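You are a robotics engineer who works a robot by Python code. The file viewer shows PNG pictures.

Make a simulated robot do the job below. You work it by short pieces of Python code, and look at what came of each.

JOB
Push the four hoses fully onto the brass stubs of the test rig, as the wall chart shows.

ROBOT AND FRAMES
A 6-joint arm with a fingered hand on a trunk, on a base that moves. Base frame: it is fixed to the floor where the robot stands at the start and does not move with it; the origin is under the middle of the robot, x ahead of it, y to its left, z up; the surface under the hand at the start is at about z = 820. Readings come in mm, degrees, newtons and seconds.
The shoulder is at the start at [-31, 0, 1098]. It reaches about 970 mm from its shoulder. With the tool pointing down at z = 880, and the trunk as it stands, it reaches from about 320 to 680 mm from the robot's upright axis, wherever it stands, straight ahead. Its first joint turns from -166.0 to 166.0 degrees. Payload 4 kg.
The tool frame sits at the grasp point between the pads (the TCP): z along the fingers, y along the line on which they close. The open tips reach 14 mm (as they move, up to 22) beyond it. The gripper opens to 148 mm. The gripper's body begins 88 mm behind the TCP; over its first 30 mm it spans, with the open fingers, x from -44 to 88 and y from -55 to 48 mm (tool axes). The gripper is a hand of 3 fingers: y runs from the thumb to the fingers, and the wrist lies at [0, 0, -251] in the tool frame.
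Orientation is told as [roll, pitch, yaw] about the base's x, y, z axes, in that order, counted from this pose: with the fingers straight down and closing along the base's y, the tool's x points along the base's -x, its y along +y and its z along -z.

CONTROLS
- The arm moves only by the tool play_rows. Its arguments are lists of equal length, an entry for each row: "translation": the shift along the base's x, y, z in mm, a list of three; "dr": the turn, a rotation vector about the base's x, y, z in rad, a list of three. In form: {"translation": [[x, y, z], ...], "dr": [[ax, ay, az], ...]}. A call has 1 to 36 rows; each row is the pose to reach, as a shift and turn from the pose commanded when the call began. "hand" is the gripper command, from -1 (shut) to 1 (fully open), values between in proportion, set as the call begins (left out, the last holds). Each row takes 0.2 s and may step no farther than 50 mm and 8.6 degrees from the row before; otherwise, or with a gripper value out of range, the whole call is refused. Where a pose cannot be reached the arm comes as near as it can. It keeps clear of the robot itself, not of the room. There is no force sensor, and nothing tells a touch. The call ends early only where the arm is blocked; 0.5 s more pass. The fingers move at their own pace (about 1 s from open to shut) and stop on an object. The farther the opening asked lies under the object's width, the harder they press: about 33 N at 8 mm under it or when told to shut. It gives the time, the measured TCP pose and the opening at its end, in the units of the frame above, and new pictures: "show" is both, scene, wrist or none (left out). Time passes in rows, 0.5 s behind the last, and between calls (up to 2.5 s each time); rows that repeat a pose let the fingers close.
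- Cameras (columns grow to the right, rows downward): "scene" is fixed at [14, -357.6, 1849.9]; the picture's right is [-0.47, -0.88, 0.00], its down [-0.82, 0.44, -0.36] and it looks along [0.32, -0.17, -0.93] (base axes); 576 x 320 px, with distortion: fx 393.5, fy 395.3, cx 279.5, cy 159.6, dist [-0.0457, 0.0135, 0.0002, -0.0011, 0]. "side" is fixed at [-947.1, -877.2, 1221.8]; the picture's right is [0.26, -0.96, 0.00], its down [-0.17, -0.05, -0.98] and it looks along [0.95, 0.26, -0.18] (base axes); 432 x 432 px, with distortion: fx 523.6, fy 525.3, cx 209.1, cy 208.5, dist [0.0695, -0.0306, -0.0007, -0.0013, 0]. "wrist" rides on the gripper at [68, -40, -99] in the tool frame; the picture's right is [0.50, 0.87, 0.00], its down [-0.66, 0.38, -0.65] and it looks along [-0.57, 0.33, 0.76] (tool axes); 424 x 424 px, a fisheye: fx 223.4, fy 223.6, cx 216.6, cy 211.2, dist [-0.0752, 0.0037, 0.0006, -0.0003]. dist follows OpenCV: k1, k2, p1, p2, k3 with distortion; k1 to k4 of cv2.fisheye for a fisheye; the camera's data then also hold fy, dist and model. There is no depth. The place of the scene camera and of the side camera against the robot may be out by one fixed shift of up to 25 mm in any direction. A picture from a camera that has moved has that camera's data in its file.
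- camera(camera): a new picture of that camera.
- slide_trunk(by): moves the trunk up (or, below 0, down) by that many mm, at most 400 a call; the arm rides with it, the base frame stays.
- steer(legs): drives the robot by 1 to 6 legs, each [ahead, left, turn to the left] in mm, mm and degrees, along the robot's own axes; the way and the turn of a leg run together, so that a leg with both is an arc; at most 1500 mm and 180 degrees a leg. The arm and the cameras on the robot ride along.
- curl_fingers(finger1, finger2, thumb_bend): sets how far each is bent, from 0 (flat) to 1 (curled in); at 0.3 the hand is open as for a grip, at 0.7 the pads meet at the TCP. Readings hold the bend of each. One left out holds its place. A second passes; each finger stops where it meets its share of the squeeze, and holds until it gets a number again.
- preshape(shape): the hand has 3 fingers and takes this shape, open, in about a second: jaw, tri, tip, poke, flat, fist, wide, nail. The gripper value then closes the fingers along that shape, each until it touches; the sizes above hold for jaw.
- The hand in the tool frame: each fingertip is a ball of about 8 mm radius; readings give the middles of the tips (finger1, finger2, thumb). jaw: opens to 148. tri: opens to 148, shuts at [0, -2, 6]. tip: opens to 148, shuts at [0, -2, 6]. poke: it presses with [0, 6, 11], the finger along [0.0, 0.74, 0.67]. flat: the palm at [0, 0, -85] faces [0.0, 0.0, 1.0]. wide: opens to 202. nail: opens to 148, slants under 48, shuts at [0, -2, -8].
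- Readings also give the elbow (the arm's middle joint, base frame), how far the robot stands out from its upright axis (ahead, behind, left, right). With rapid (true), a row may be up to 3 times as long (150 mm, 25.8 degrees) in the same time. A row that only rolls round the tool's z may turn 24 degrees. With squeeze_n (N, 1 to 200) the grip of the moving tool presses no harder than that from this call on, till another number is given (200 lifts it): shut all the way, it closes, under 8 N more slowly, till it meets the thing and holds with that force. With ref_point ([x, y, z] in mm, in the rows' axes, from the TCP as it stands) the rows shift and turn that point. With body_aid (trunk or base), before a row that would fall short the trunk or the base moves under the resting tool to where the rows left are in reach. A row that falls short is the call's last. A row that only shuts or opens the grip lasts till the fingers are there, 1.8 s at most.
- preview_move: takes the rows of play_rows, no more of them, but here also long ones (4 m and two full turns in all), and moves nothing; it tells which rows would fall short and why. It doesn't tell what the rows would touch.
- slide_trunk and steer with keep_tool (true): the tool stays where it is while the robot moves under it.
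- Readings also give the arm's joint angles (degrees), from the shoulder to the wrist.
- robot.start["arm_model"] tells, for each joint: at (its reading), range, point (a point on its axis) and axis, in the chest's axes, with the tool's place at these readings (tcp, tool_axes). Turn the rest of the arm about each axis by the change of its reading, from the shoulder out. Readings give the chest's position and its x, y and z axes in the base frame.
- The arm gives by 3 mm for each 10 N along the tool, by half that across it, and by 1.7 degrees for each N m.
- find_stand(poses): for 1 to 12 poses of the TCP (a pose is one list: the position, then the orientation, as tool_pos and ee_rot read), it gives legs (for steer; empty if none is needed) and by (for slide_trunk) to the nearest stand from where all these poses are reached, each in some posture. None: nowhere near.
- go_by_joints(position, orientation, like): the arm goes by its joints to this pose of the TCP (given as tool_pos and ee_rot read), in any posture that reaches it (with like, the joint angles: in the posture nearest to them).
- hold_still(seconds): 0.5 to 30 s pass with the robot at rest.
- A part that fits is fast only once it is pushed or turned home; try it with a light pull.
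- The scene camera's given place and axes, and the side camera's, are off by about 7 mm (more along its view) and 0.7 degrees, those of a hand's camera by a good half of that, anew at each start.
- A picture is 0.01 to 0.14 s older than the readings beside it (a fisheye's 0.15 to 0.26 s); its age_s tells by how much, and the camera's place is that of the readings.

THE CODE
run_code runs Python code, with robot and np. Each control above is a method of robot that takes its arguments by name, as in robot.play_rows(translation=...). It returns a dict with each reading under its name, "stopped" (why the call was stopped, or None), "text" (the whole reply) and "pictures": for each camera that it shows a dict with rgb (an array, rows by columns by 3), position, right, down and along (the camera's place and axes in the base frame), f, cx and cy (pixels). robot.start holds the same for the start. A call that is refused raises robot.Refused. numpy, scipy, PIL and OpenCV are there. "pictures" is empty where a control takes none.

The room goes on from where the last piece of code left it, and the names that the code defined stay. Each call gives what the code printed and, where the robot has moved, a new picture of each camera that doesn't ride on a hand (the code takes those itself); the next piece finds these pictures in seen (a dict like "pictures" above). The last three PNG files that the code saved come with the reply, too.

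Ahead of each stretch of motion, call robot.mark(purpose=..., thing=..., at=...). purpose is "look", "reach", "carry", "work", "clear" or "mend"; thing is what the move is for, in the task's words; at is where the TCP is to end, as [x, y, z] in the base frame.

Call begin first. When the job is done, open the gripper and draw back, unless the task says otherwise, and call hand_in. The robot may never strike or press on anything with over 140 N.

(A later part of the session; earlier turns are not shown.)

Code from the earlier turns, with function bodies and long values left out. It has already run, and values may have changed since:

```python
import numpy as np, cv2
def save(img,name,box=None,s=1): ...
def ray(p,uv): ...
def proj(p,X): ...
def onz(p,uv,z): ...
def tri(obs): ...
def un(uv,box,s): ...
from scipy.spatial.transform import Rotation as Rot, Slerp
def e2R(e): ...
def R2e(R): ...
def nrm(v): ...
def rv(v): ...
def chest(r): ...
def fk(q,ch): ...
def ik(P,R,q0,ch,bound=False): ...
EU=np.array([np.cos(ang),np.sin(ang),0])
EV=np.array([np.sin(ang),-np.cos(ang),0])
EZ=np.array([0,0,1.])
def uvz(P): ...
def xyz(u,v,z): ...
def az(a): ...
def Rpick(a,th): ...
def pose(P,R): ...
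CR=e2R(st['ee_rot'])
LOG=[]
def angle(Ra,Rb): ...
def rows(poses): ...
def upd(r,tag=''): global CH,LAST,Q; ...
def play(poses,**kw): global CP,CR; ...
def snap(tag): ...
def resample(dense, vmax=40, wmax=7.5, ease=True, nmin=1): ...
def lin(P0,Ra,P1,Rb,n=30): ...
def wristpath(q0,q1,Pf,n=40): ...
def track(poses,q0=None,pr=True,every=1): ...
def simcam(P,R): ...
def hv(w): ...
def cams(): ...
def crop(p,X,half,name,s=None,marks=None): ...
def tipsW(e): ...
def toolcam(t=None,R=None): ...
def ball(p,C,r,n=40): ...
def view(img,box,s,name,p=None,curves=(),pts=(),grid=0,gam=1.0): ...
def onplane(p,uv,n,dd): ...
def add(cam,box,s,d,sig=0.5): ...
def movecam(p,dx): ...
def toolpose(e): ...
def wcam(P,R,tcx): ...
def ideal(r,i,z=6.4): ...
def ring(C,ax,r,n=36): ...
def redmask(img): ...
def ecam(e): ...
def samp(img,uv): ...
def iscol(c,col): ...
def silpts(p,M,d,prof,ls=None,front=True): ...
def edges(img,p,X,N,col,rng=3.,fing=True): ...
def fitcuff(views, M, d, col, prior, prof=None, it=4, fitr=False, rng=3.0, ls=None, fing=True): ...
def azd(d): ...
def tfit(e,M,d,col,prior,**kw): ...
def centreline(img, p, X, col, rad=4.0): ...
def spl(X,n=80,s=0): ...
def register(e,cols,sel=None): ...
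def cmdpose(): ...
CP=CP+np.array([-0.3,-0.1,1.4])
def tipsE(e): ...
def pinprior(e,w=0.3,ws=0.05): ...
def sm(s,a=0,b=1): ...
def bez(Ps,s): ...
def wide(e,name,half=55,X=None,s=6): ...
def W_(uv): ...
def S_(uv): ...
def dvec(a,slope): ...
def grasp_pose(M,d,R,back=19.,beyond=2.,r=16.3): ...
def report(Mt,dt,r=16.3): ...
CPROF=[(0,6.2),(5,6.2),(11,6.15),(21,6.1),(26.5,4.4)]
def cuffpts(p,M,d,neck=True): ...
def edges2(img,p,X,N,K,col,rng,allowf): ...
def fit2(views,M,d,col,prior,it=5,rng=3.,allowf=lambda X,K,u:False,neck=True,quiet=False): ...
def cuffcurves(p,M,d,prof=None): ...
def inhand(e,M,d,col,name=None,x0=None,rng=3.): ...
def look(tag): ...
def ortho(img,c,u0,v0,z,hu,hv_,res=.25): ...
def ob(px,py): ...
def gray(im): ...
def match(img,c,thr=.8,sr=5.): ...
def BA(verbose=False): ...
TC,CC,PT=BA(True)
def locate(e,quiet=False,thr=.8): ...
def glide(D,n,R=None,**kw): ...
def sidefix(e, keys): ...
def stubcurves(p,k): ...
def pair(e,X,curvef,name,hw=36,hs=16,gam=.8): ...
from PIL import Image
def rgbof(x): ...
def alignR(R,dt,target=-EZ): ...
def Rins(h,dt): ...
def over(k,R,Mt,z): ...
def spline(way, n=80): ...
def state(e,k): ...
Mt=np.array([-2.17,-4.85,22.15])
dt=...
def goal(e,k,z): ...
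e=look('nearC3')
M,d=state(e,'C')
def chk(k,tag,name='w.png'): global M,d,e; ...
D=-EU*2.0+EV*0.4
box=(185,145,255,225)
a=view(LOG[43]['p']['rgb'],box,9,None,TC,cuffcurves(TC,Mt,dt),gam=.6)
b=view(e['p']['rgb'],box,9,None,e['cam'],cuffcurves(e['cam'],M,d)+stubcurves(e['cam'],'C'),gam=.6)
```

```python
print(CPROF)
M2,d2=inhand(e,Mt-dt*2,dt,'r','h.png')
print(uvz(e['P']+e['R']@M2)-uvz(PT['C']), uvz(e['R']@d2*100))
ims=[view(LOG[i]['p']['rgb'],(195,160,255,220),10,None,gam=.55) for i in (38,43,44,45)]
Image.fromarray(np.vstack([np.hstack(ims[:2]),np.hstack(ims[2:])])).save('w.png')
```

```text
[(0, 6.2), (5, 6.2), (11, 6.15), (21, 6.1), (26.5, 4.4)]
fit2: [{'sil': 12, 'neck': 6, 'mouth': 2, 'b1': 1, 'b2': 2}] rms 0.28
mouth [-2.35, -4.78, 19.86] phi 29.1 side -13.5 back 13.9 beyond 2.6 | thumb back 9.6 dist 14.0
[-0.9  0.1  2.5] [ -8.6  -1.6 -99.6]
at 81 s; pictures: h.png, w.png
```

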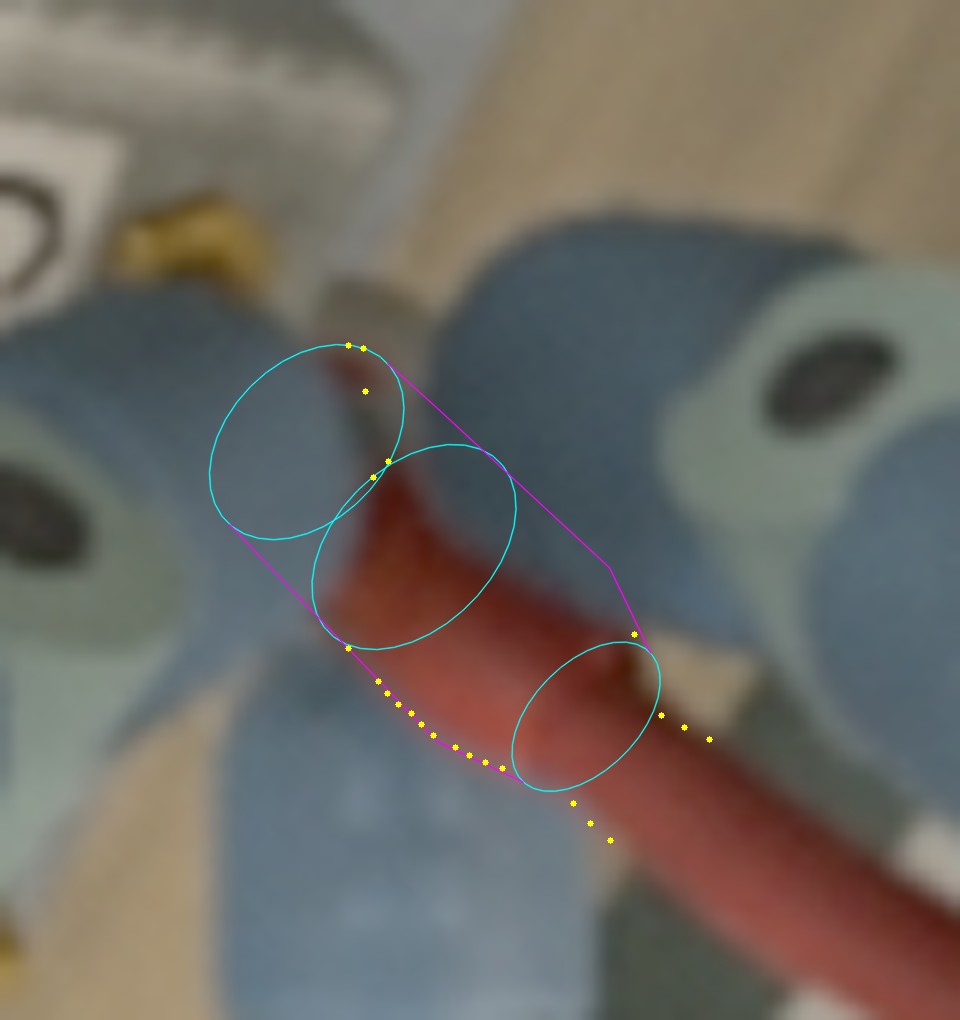

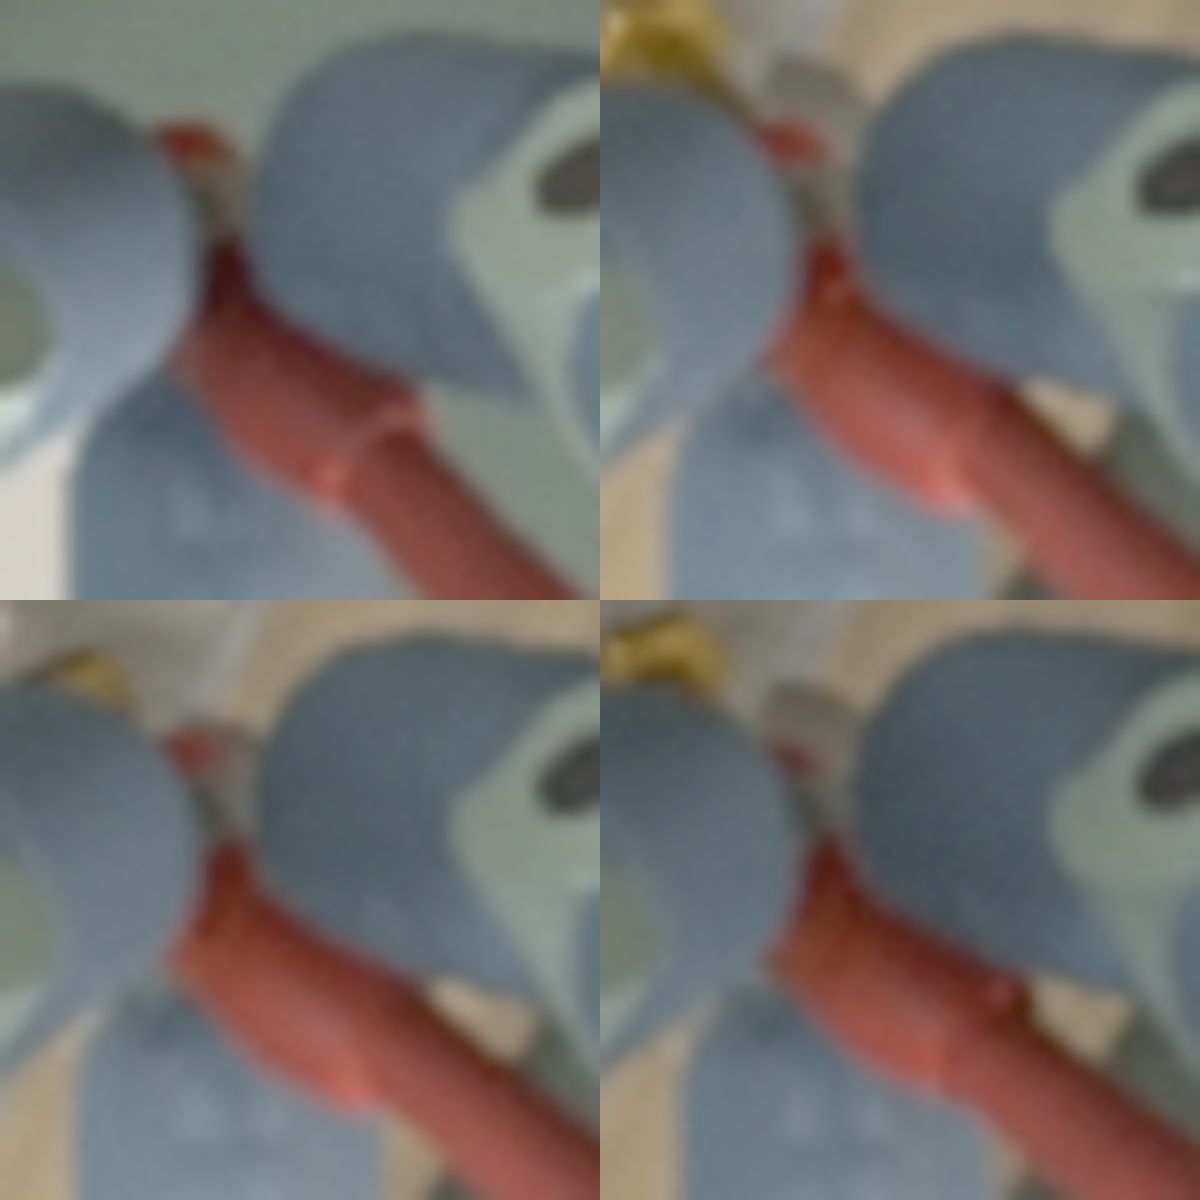

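```python
Mt,dt=M2,d2
def turn_about(P,R,X,w):
    Rw=rv(w); return X+Rw@(P-X),Rw@R
Rn=alignR(CR,dt); w=Rot.from_matrix(Rn@CR.T).as_rotvec()*0.6; print(np.degrees(w))
P1,R1=turn_about(CP,CR,CP+CR@Mt,w); P1=P1+EU*0.6
r=play([(P1,R1),(P1-[0,0,1.5],R1),(P1-[0,0,4],R1),(P1-[0,0,6],R1),(P1-[0,0,6],R1)])
chk('C','onC2')
ims=[view(LOG[i]['p']['rgb'],(185,150,255,220),9,None,gam=.55) for i in (-2,-1)]
Image.fromarray(np.hstack(ims)).save('h.png')
```

```text
[ 1.  -2.8  0. ]
t=82.4 stop=None pos=[ 337.3 -620.8  899. ] err=[1.  0.7 1.3] rot_err=[-0.2  0.2  0.1] q=[ 64.1  46.8   0.   79.1  44.9  28.  -36.3] w=4.4 bend=[0.67, 0.67, 0.68] tips=[[11.8, 2.4, 9.1], [-9.7, 5.7, 9.5], [0.3, -12.5, 5.0]] chest=[-60.2, -0.9, 1103.8]
snap 46 onC2 cam in tool [ 68.4 -40.2 -99.1]
locate ['tA', 'tB', 'tH', 'tJ', 'tK', 'l2', 'l3'] shift [-0.64, 0.39, -0.63, -0.05, 0.03, 0.06] res 0.92 vs cmd [ 0.7 -0.3  0.8]
toolpose vs cmd [1.  0.3 1.4]
mouth-stub [-0.35, 0.58, -2.98] z 878.7 dir [-0.039, -0.004, -0.999]
box (176, 147) s 8.0
box (229, 227) s 18.0
at 82 s; pictures: scene, side, w.png, h.png
```

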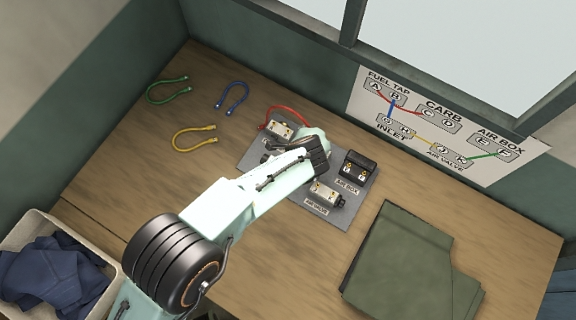

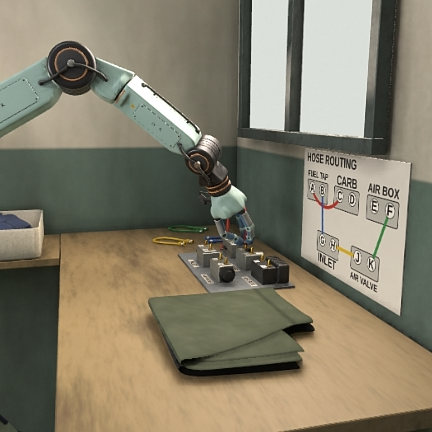

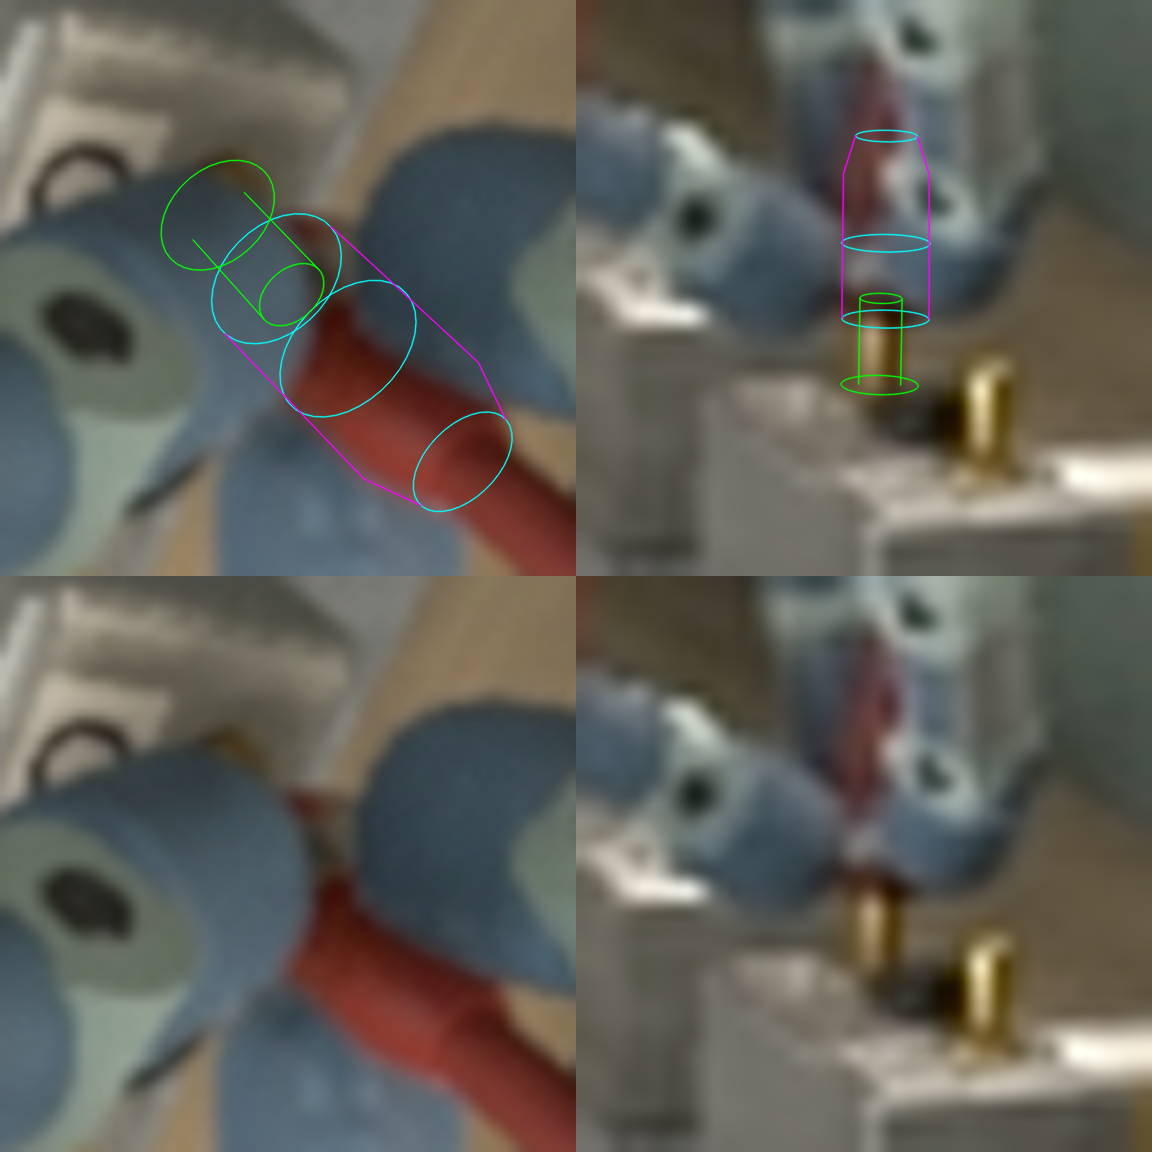

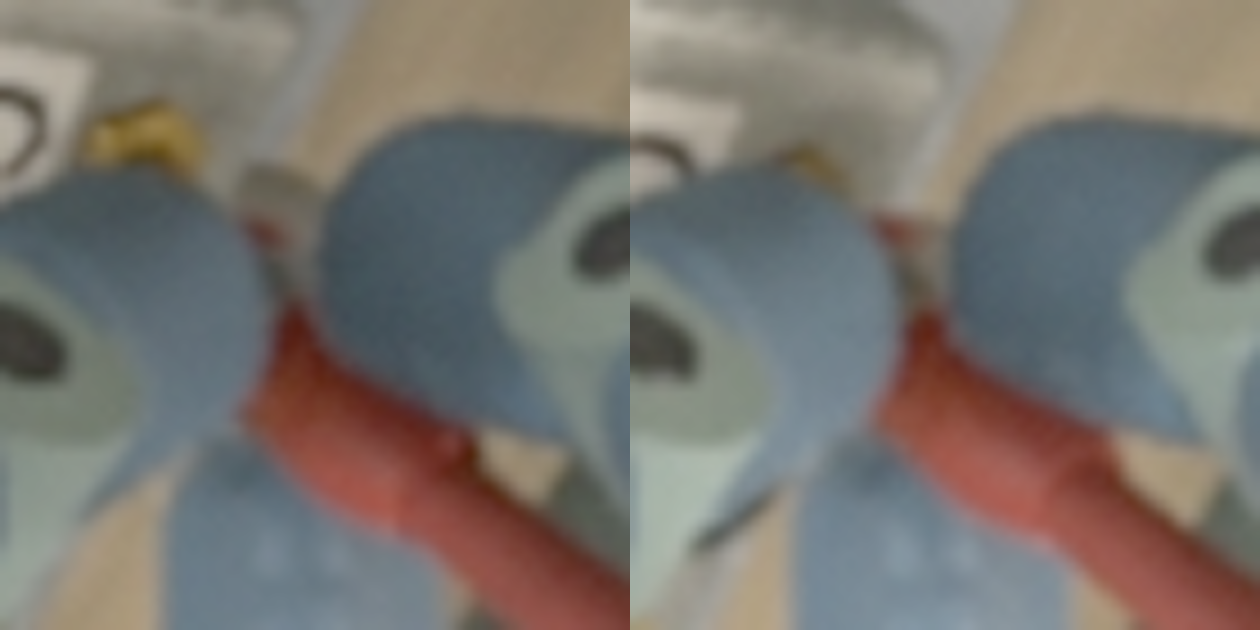

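```python
P0=CP.copy()
r=play([(P0-[0,0,z],CR) for z in (2.5,6,9,10,10)])
chk('C','onC3')
ims=[view(LOG[i]['p']['rgb'],(185,150,255,220),9,None,gam=.55) for i in (-2,-1)]
Image.fromarray(np.hstack(ims)).save('h.png')
```

```text
t=83.5 stop=None pos=[ 336.7 -621.5  890.5] err=[0.4 0.  2.8] rot_err=[-0.4  0.   0. ] q=[ 64.   47.5   0.   79.3  46.3  27.2 -37.8] w=4.7 bend=[0.66, 0.67, 0.68] tips=[[11.8, 2.4, 9.1], [-9.2, 5.8, 8.7], [0.3, -12.5, 5.0]] chest=[-60.5, -0.6, 1103.8]
snap 47 onC3 cam in tool [  67.7  -38.7 -100.2]
locate ['tA', 'tB', 'tE', 'tH', 'tJ', 'tK', 'l2', 'l3'] shift [-0.84, 1.16, 1.03, -0.02, 0.01, -0.01] res 1.78 vs cmd [-0.  -0.7  4.7]
toolpose vs cmd [0.1 0.7 3.6]
mouth-stub [-1.07, 0.29, -9.08] z 872.6 dir [-0.038, 0.001, -0.999]
box (182, 152) s 8.0
box (229, 227) s 18.0
at 84 s; pictures: scene, side, w.png, h.png
```

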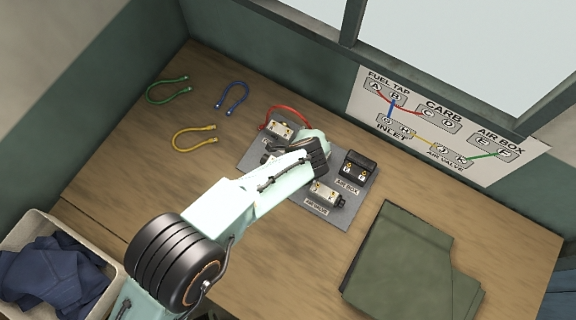

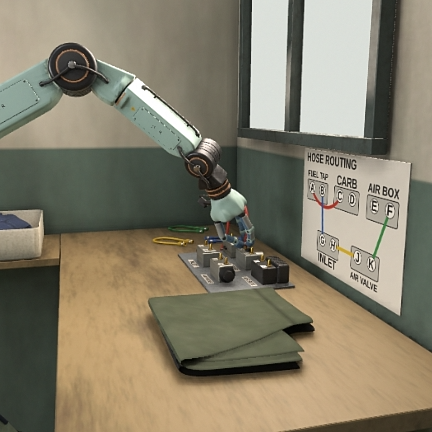

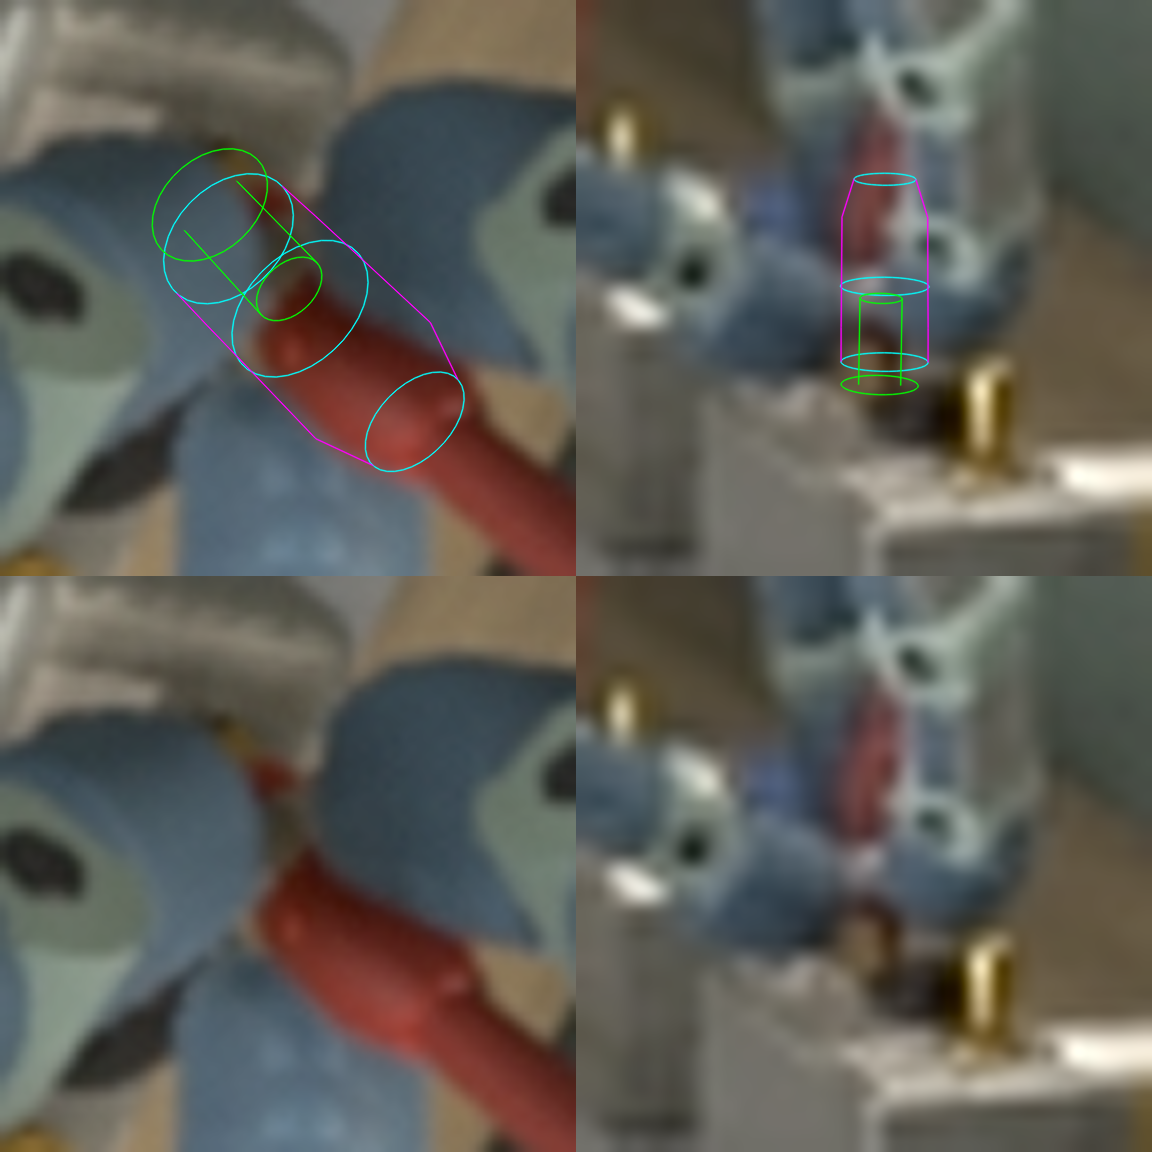

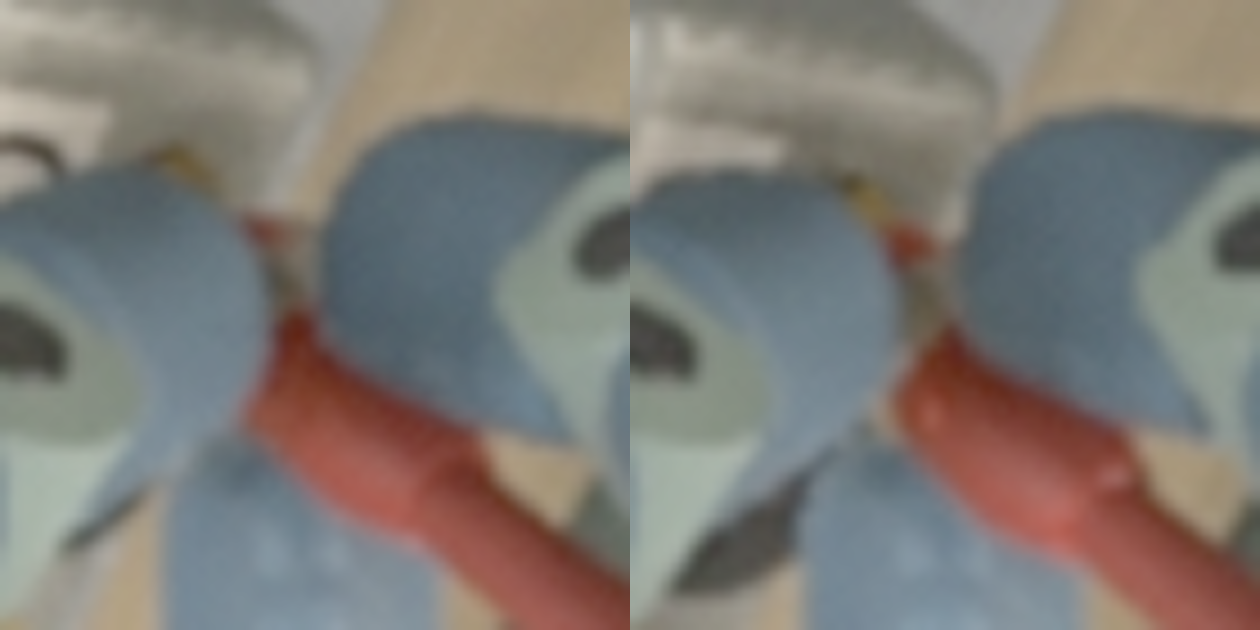

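```python
P0=CP.copy()
r=play([(P0+[0,0,z],CR) for z in (3,6,13,19)],hand=hv(13),squeeze_n=200)
r=play([(CP,CR)]*2,hand=-1)
chk('C','regripC')
ims=[view(LOG[i]['p']['rgb'],(185,140,265,220),8,None,gam=.55) for i in (-2,-1)]
Image.fromarray(np.hstack(ims)).save('h.png')
print(uvz(tipsE(e)[0]),uvz(tipsE(e)[1]),uvz(tipsE(e)[2]))
```

```text
t=84.8 stop=None pos=[ 336.5 -620.9  905.5] err=[ 0.2  0.6 -1.2] rot_err=[-0.2  0.1  0.1] q=[ 64.2  46.1   0.   79.   43.7  28.6 -35.1] w=13.4 bend=[0.66, 0.66, 0.66] tips=[[12.9, 7.5, 5.6], [-12.1, 7.8, 5.9], [-0.7, -15.4, 6.0]] chest=[-60.2, -1.1, 1103.7]
t=85.7 stop=None pos=[ 337.9 -621.8  908.1] err=[ 1.6 -0.3  1.4] rot_err=[-0.2  0.1  0.1] q=[ 64.2  46.    0.   79.1  43.7  28.7 -35.1] w=1.6 bend=[0.68, 0.68, 0.7] tips=[[9.4, 5.9, 7.2], [-9.9, 5.4, 7.1], [0.4, -7.9, 5.9]] chest=[-60.4, -0.8, 1103.7]
snap 48 regripC cam in tool [ 67.4 -41.6 -99. ]
locate ['tA', 'tB', 'tC', 'tG', 'tH', 'tJ', 'tK', 'l2', 'l3', 'l4'] shift [-0.42, 0.84, 0.45, -0.12, 0.05, 0.1] res 0.78 vs cmd [ 0.7 -0.6  1.3]
toolpose vs cmd [0.7 0.4 0.9]
mouth-stub [-0.31, 0.35, 6.54] z 888.2 dir [-0.039, -0.003, -0.999]
box (169, 140) s 8.0
box (229, 227) s 18.0
[-22.5 714.9 906. ] [-41.4 714.4 902.1] [-30.3 702.2 898.8]
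at 86 s; pictures: scene, side, w.png, h.png
```

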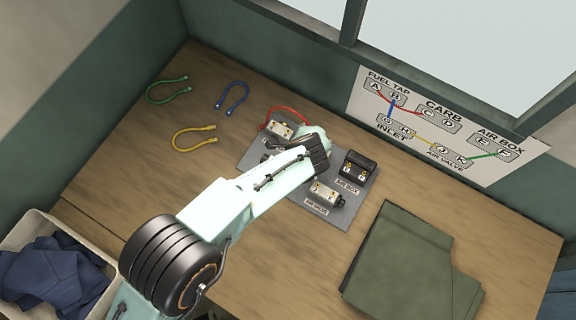

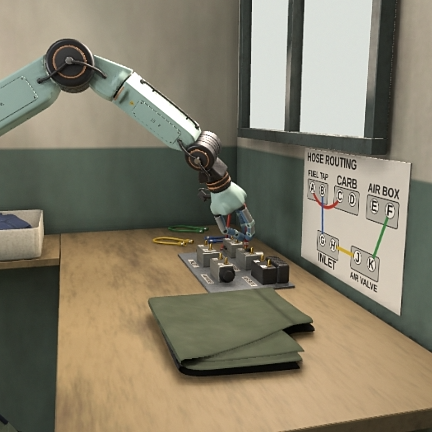

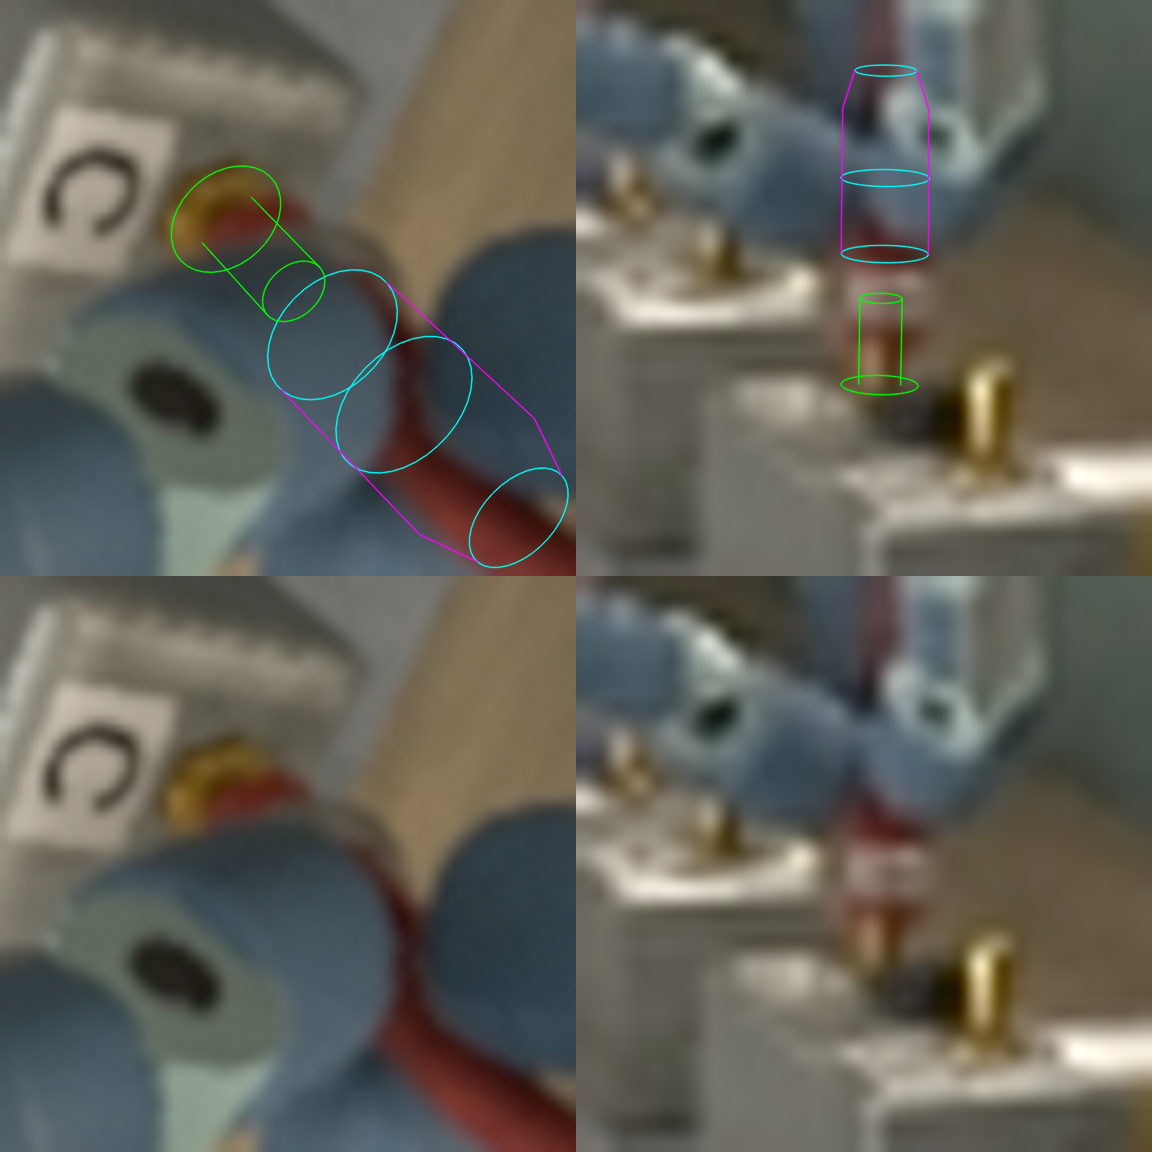

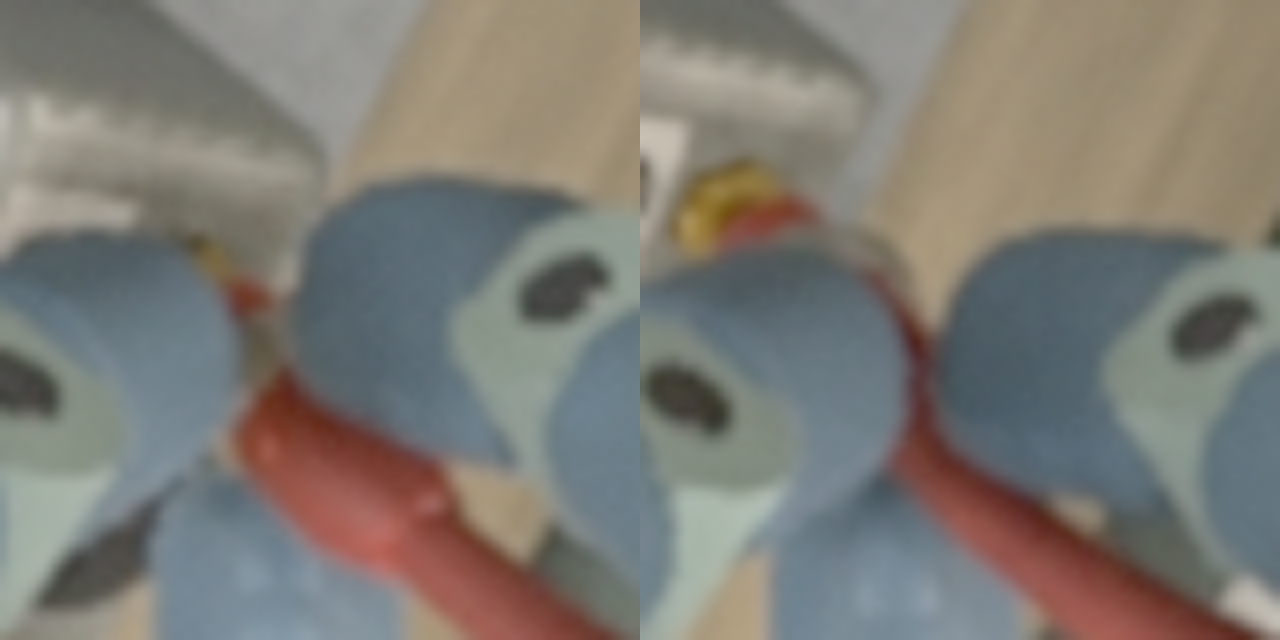

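```python
Mt=e['R'].T@(xyz(*uvz(PT['C'])[:2],876)-e['P']); dt=e['R'].T@(-EZ); print(Mt,dt)
P0=CP.copy()
r=play([(P0-[0,0,z],CR) for z in (3,7,11,13,13)])
chk('C','pushC')
print(uvz(tipsE(e)[0]),uvz(tipsE(e)[1]),uvz(tipsE(e)[2]))
```

```text
[ -4.4 -10.9  30.3] [-0.2 -0.5  0.9]
t=86.8 stop=None pos=[ 335.1 -620.3  902.5] err=[-1.2  1.2  8.8] rot_err=[-0.5 -0.2  0.3] q=[ 64.3  46.5   0.   79.4  45.4  27.9 -37. ] w=2.1 bend=[0.67, 0.68, 0.71] tips=[[10.2, 7.6, 6.9], [-9.3, 7.0, 6.6], [0.9, -6.0, 5.7]] chest=[-60.8, 1.8, 1103.2]
snap 49 pushC cam in tool [ 66.6 -39.6 -99.6]
locate ['tA', 'tB', 'tC', 'tG', 'tH', 'tJ', 'tK', 'l2', 'l3', 'l4'] shift [-0.18, 0.74, 0.49, -0.07, 0.02, -0.01] res 0.72 vs cmd [-0.9 -2.2  9.4]
toolpose vs cmd [-1.1 -1.5  8.9]
mouth-stub [-1.57, -1.43, -10.63] z 871.1 dir [0.001, 0.007, -1.0]
box (175, 142) s 8.0
box (229, 227) s 18.0
[-23.7 714.3 902.3] [-42.8 713.8 898.4] [-31.8 701.9 895. ]
at 87 s; pictures: scene, side, w.png
```

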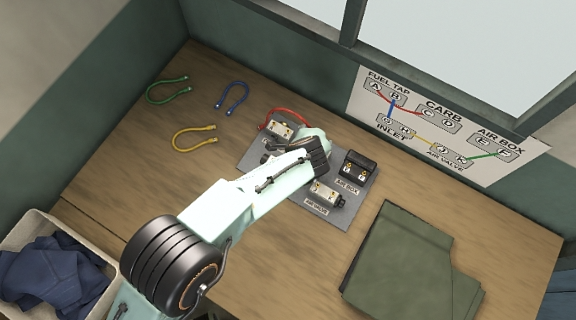

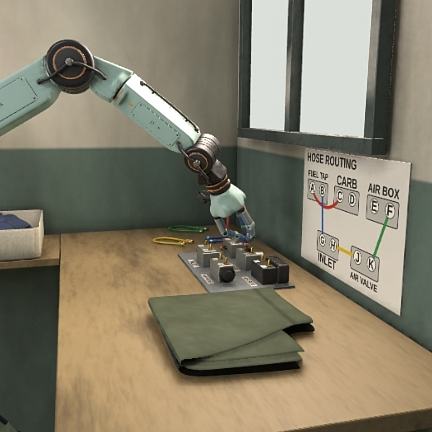

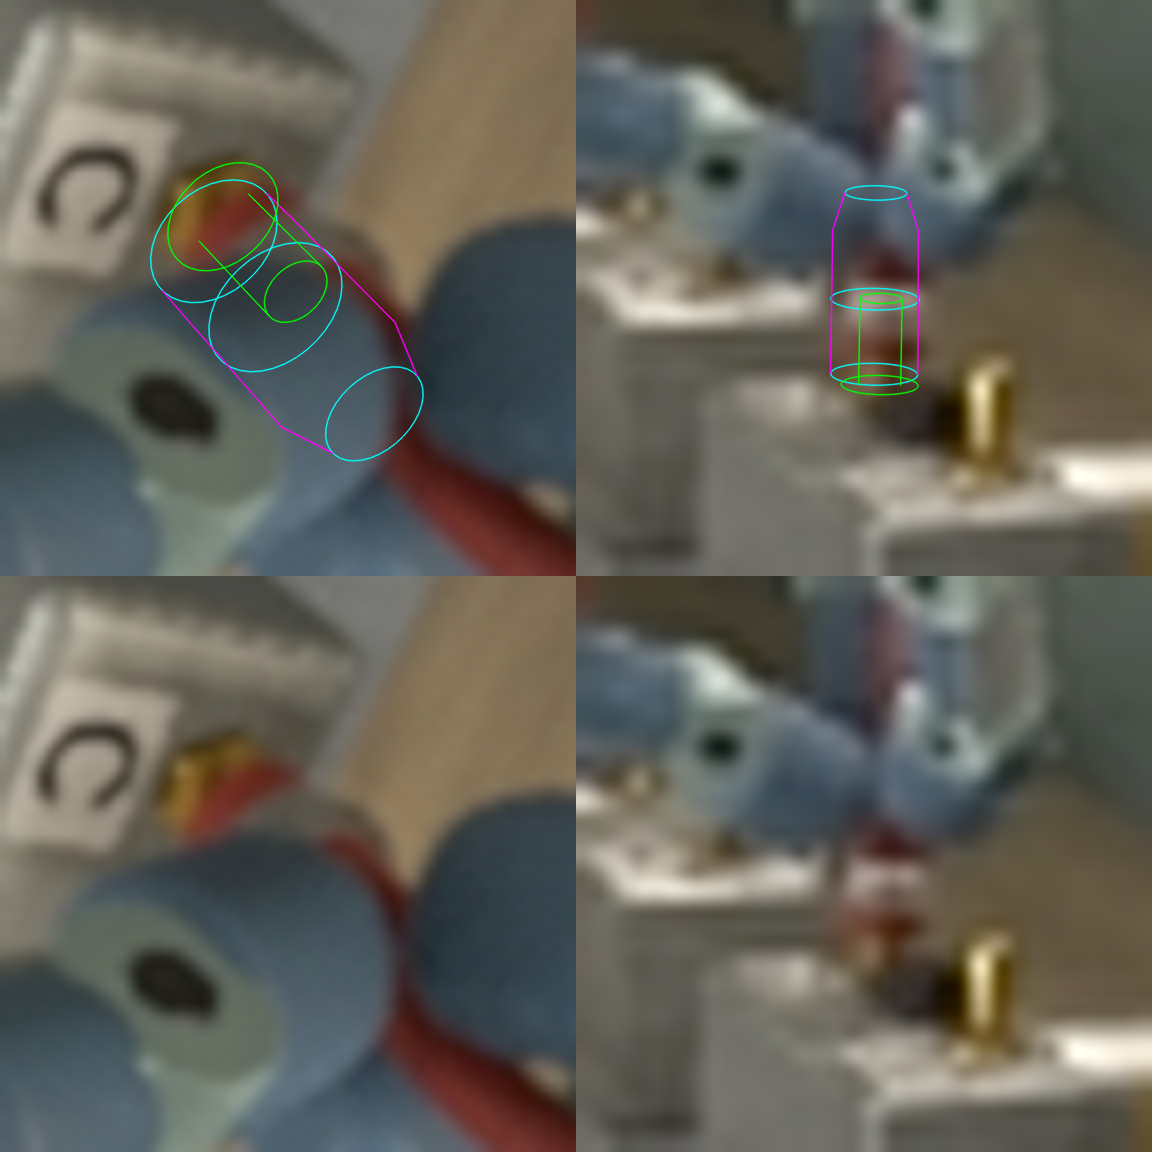

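```python
def cufffit_on(e,k,z0,col,use_side=True):
    T=PT[k].copy(); T[2]=z0
    def pr(M,d):
        t=(881-M[2])/d[2]; X=M+d*t   # the axis passes the stub's tip
        return [(X[0]-PT[k][0])/.4,(X[1]-PT[k][1])/.4,d[0]/.25,d[1]/.25]
    views=[(e['p']['rgb'],e['cam'])]+([(e['D']['rgb'],CC['D'])] if use_side else [])
    M,d,E=fit2(views,T,-EZ,col,pr,rng=3,neck=False)
    print('mouth',np.round(uvz(M)-uvz(PT[k]),1),'z %.1f'%M[2],'lean of top (u,v) deg',np.round(-np.degrees([d@EU,d@EV]),1))
    return M,d,E
ims=[];ims2=[]
for i,z0 in ((48,876),(49,874)):
    ee=LOG[i]; M,d,E=cufffit_on(ee,'C',z0,'r',False)
    u=proj(ee['cam'],PT['C']); box=(int(u[0])-24,int(u[1])-22,int(u[0])+26,int(u[1])+28)
    im=view(ee['p']['rgb'],box,12,None,ee['cam'],cuffcurves(ee['cam'],M,d)+stubcurves(ee['cam'],'C')[1:2],gam=.6)
    for j,q,n in E[0]: cv2.circle(im,tuple(int(x) for x in np.round((q-box[:2]+.5)*12-.5)),3,(255,255,0),-1)
    ims.append(im)
    ims2.append(view(ee['D']['rgb'],(235,233,255,253),30,None,CC['D'],cuffcurves(CC['D'],M,d)+stubcurves(CC['D'],'C')[1:2],gam=.7))
Image.fromarray(np.vstack([np.hstack(ims),np.hstack(ims2)])).save('h.png')
```

```text
fit2: [{'sil': 3, 'neck': 0, 'mouth': 6, 'b1': 6, 'b2': 0}] rms 0.36
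mouth [-0.   0.1 -5.9] z 875.8 lean of top (u,v) deg [-1.  -1.7]
fit2: [{'sil': 7, 'neck': 0, 'mouth': 11, 'b1': 7, 'b2': 3}] rms 0.22
mouth [-0.1 -0.5 -7.7] z 874.0 lean of top (u,v) deg [-2.6  2.3]
at 87 s; pictures: h.png
```

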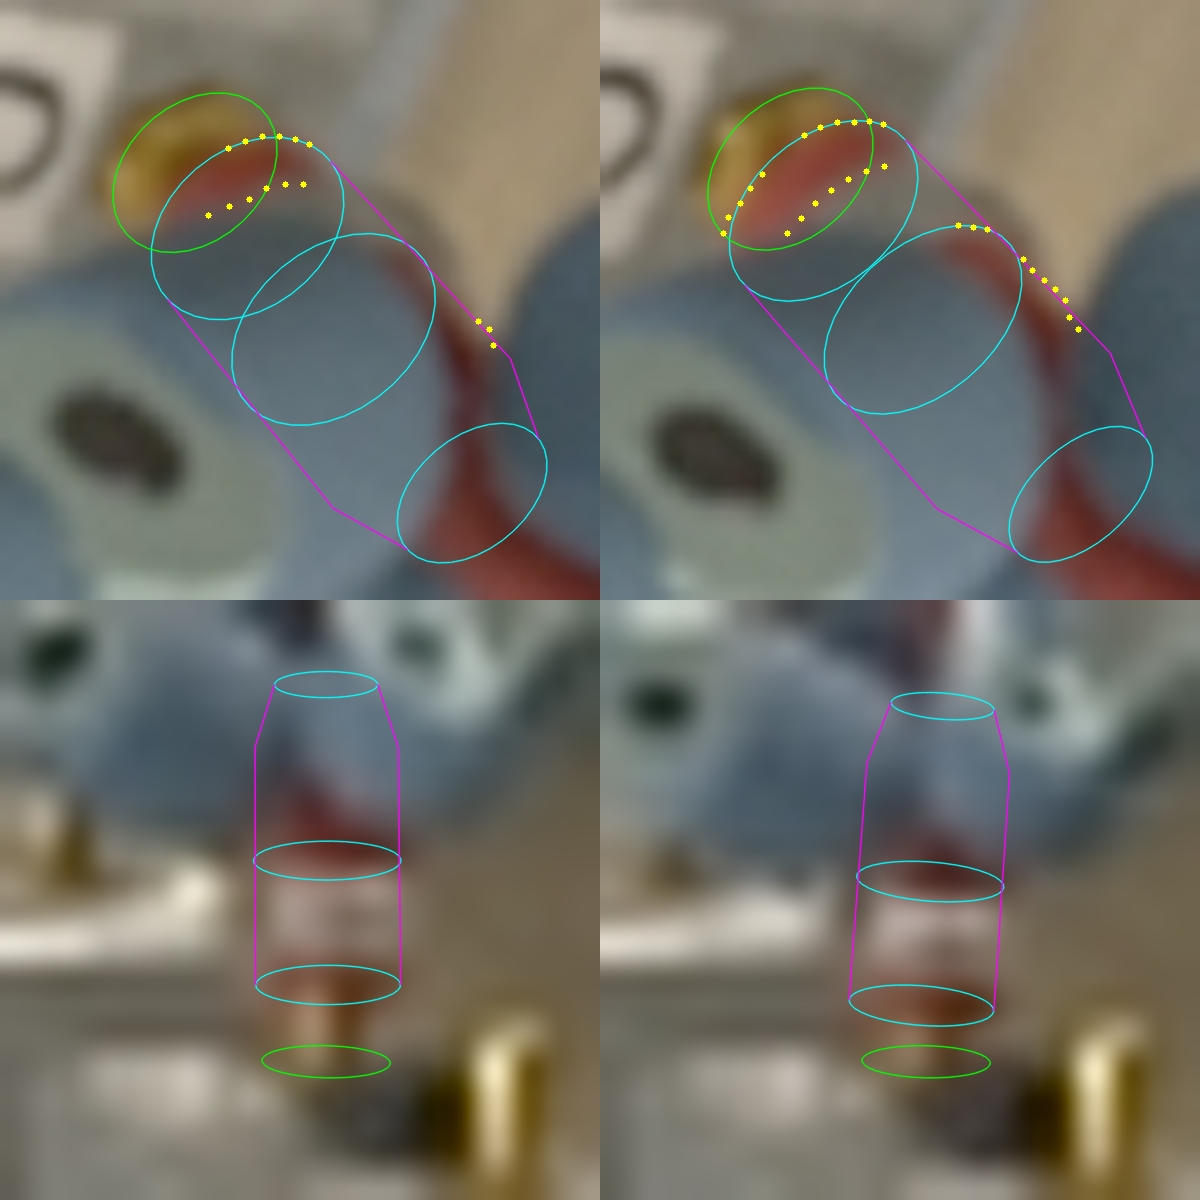

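```python
P0=CP.copy(); D=EU*2.5-EV*0.5
r=play([(P0+D*.6+[0,0,0.5],CR),(P0+D-[0,0,1],CR),(P0+D-[0,0,3],CR),(P0+D-[0,0,3],CR),(P0+D-[0,0,3],CR)])
def onchk(k,z0,col,tag,name='h.png'):
    global e,M,d
    e=look(tag); locate(e); print('toolpose vs cmd',uvz(toolpose(e)[0]-CP),'tips',[uvz(t).round(1).tolist() for t in e['P']+e['tips']@e['R'].T])
    M,d,E=cufffit_on(e,k,z0,col,False)
    u=proj(e['cam'],PT[k]); box=(int(u[0])-24,int(u[1])-22,int(u[0])+26,int(u[1])+28)
    a=view(e['p']['rgb'],box,12,None,e['cam'],cuffcurves(e['cam'],M,d)+stubcurves(e['cam'],k)[1:2],gam=.6)
    for j,q,n in E[0]: cv2.circle(a,tuple(int(x) for x in np.round((q-box[:2]+.5)*12-.5)),3,(255,255,0),-1)
    u=proj(CC['D'],PT[k]); bx=(int(u[0])-10,int(u[1])-10,int(u[0])+10,int(u[1])+10)
    b=view(e['D']['rgb'],bx,30,None,CC['D'],cuffcurves(CC['D'],M,d)+stubcurves(CC['D'],k)[1:2],gam=.7)
    Image.fromarray(np.vstack([np.hstack([a,b]),np.hstack([view(e['p']['rgb'],box,12,None,gam=.6),view(e['D']['rgb'],bx,30,None,gam=.7)])])).save(name)
onchk('C',872,'r','pushC2')
```

```text
t=88.0 stop=None pos=[ 336.2 -618.2  899.1] err=[-1.9  1.6  8.4] rot_err=[-0.6 -0.1  0.1] q=[ 64.1  46.6   0.   79.8  45.9  27.3 -37.4] w=2.2 bend=[0.67, 0.68, 0.71] tips=[[10.2, 8.2, 7.3], [-9.3, 7.0, 6.6], [0.9, -6.0, 5.7]] chest=[-61.0, 1.8, 1103.1]
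snap 50 pushC2 cam in tool [ 66.3 -37.1 -97.7]
locate ['tA', 'tB', 'tG', 'tH', 'tJ', 'tK', 'l2', 'l3', 'l4'] shift [-0.75, 1.16, -0.01, -0.07, 0.01, 0.05] res 0.75 vs cmd [-1.9 -2.5  8.3]
toolpose vs cmd [-1.9 -1.1  8.3] tips [[-22.0, 713.6, 898.7], [-41.2, 712.3, 894.9], [-30.1, 700.5, 891.4]]
fit2: [{'sil': 4, 'neck': 0, 'mouth': 11, 'b1': 6, 'b2': 1}] rms 0.11
mouth [ -0.3  -0.6 -12.1] z 869.6 lean of top (u,v) deg [0.7 2.2]
at 88 s; pictures: scene, side, h.png
```

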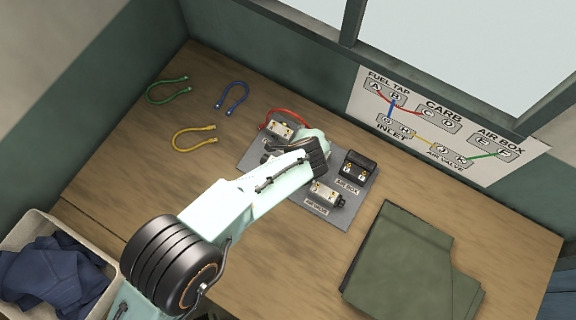

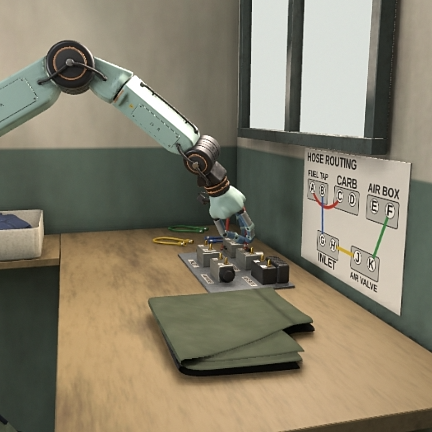

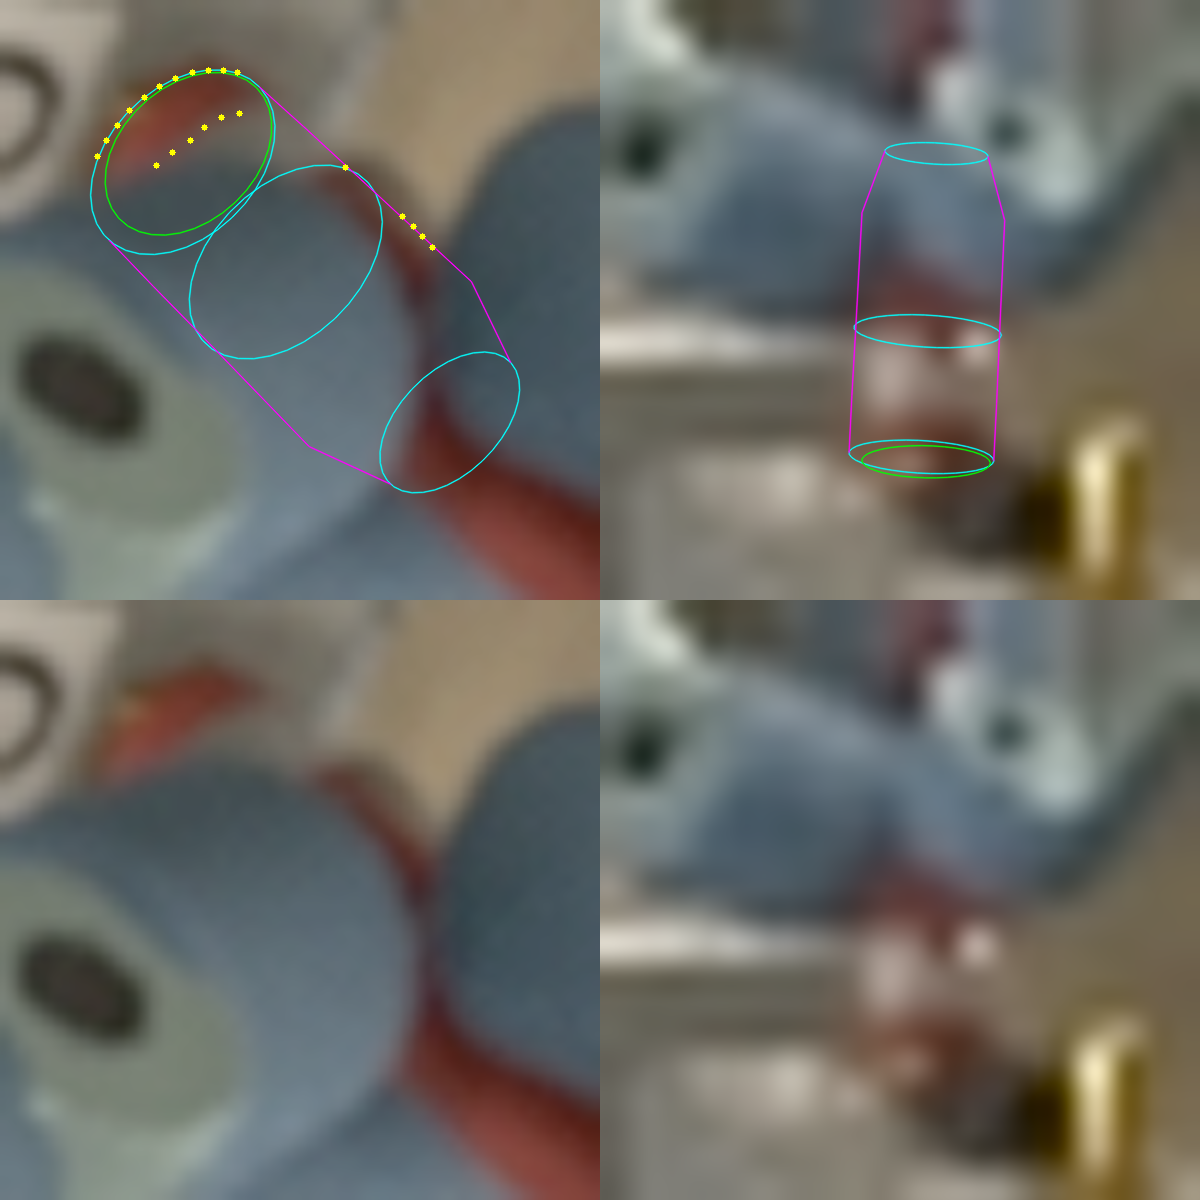

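```python
P0=CP.copy()
r=play([(P0-[0,0,3],CR),(P0-[0,0,3],CR),(P0-[0,0,3],CR)])
onchk('C',869.5,'r','pushC3','w.png')
Pact=e['P'].copy(); print('actual',uvz(Pact))
base=np.array(xyz(0.7,-0.6,0.7))
Pn=P0.copy(); Pn[2]=Pact[2]-0.7+3.0; Pn=Pn-EU*1.0-EV*0.8
r=play([(CP+(Pn-CP)*s,CR) for s in (.4,.85,1,1)])
onchk('C',869.5,'r','pullC')
```

```text
t=88.7 stop=None pos=[ 336.1 -619.   898.1] err=[-2.   0.8 10.4] rot_err=[-0.6 -0.2 -0. ] q=[ 64.   46.8   0.   79.7  46.1  27.3 -37.4] w=2.3 bend=[0.67, 0.68, 0.71] tips=[[10.2, 8.2, 7.3], [-8.8, 7.6, 7.7], [-0.5, -5.2, 5.0]] chest=[-62.7, 1.8, 1102.9]
snap 51 pushC3 cam in tool [ 67.  -37.4 -98.4]
locate ['tA', 'tB', 'tG', 'tH', 'tJ', 'tK', 'l2', 'l3'] shift [-0.79, 1.44, 0.32, -0.08, 0.07, 0.11] res 0.83 vs cmd [-2.  -2.8 10.5]
toolpose vs cmd [-2.1 -1.1 10.2] tips [[-22.1, 713.3, 897.9], [-40.6, 713.1, 893.6], [-31.8, 700.5, 891.4]]
fit2: [{'sil': 6, 'neck': 0, 'mouth': 11, 'b1': 6, 'b2': 1}] rms 0.20
mouth [ -0.4  -0.5 -12.3] z 869.4 lean of top (u,v) deg [1.1 1.8]
actual [-32.6 702.6 898.2]
t=89.7 stop=None pos=[ 336.1 -620.3  901.3] err=[-0.8 -0.6  0.8] rot_err=[0.  0.2 0. ] q=[ 64.1  46.4   0.   79.4  44.5  28.2 -35.8] w=1.7 bend=[0.67, 0.68, 0.7] tips=[[10.8, 6.8, 6.5], [-9.5, 6.2, 7.4], [0.1, -6.1, 5.6]] chest=[-61.6, -0.2, 1102.2]
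snap 52 pullC cam in tool [ 69.  -41.1 -99.5]
locate ['tA', 'tB', 'tC', 'tG', 'tH', 'tJ', 'tK', 'l2', 'l3', 'l4'] shift [-0.22, 0.79, 0.13, -0.13, 0.0, -0.01] res 0.77 vs cmd [-0.6 -1.2  0.4]
toolpose vs cmd [-0.9 -0.4  0.3] tips [[-21.2, 712.4, 900.7], [-40.9, 712.4, 895.6], [-30.6, 700.7, 893.3]]
fit2: [{'sil': 2, 'neck': 0, 'mouth': 11, 'b1': 6, 'b2': 0}] rms 0.11
mouth [ -0.3  -0.5 -12.3] z 869.4 lean of top (u,v) deg [1.4 2.3]
at 90 s; pictures: scene, side, w.png, h.png
```

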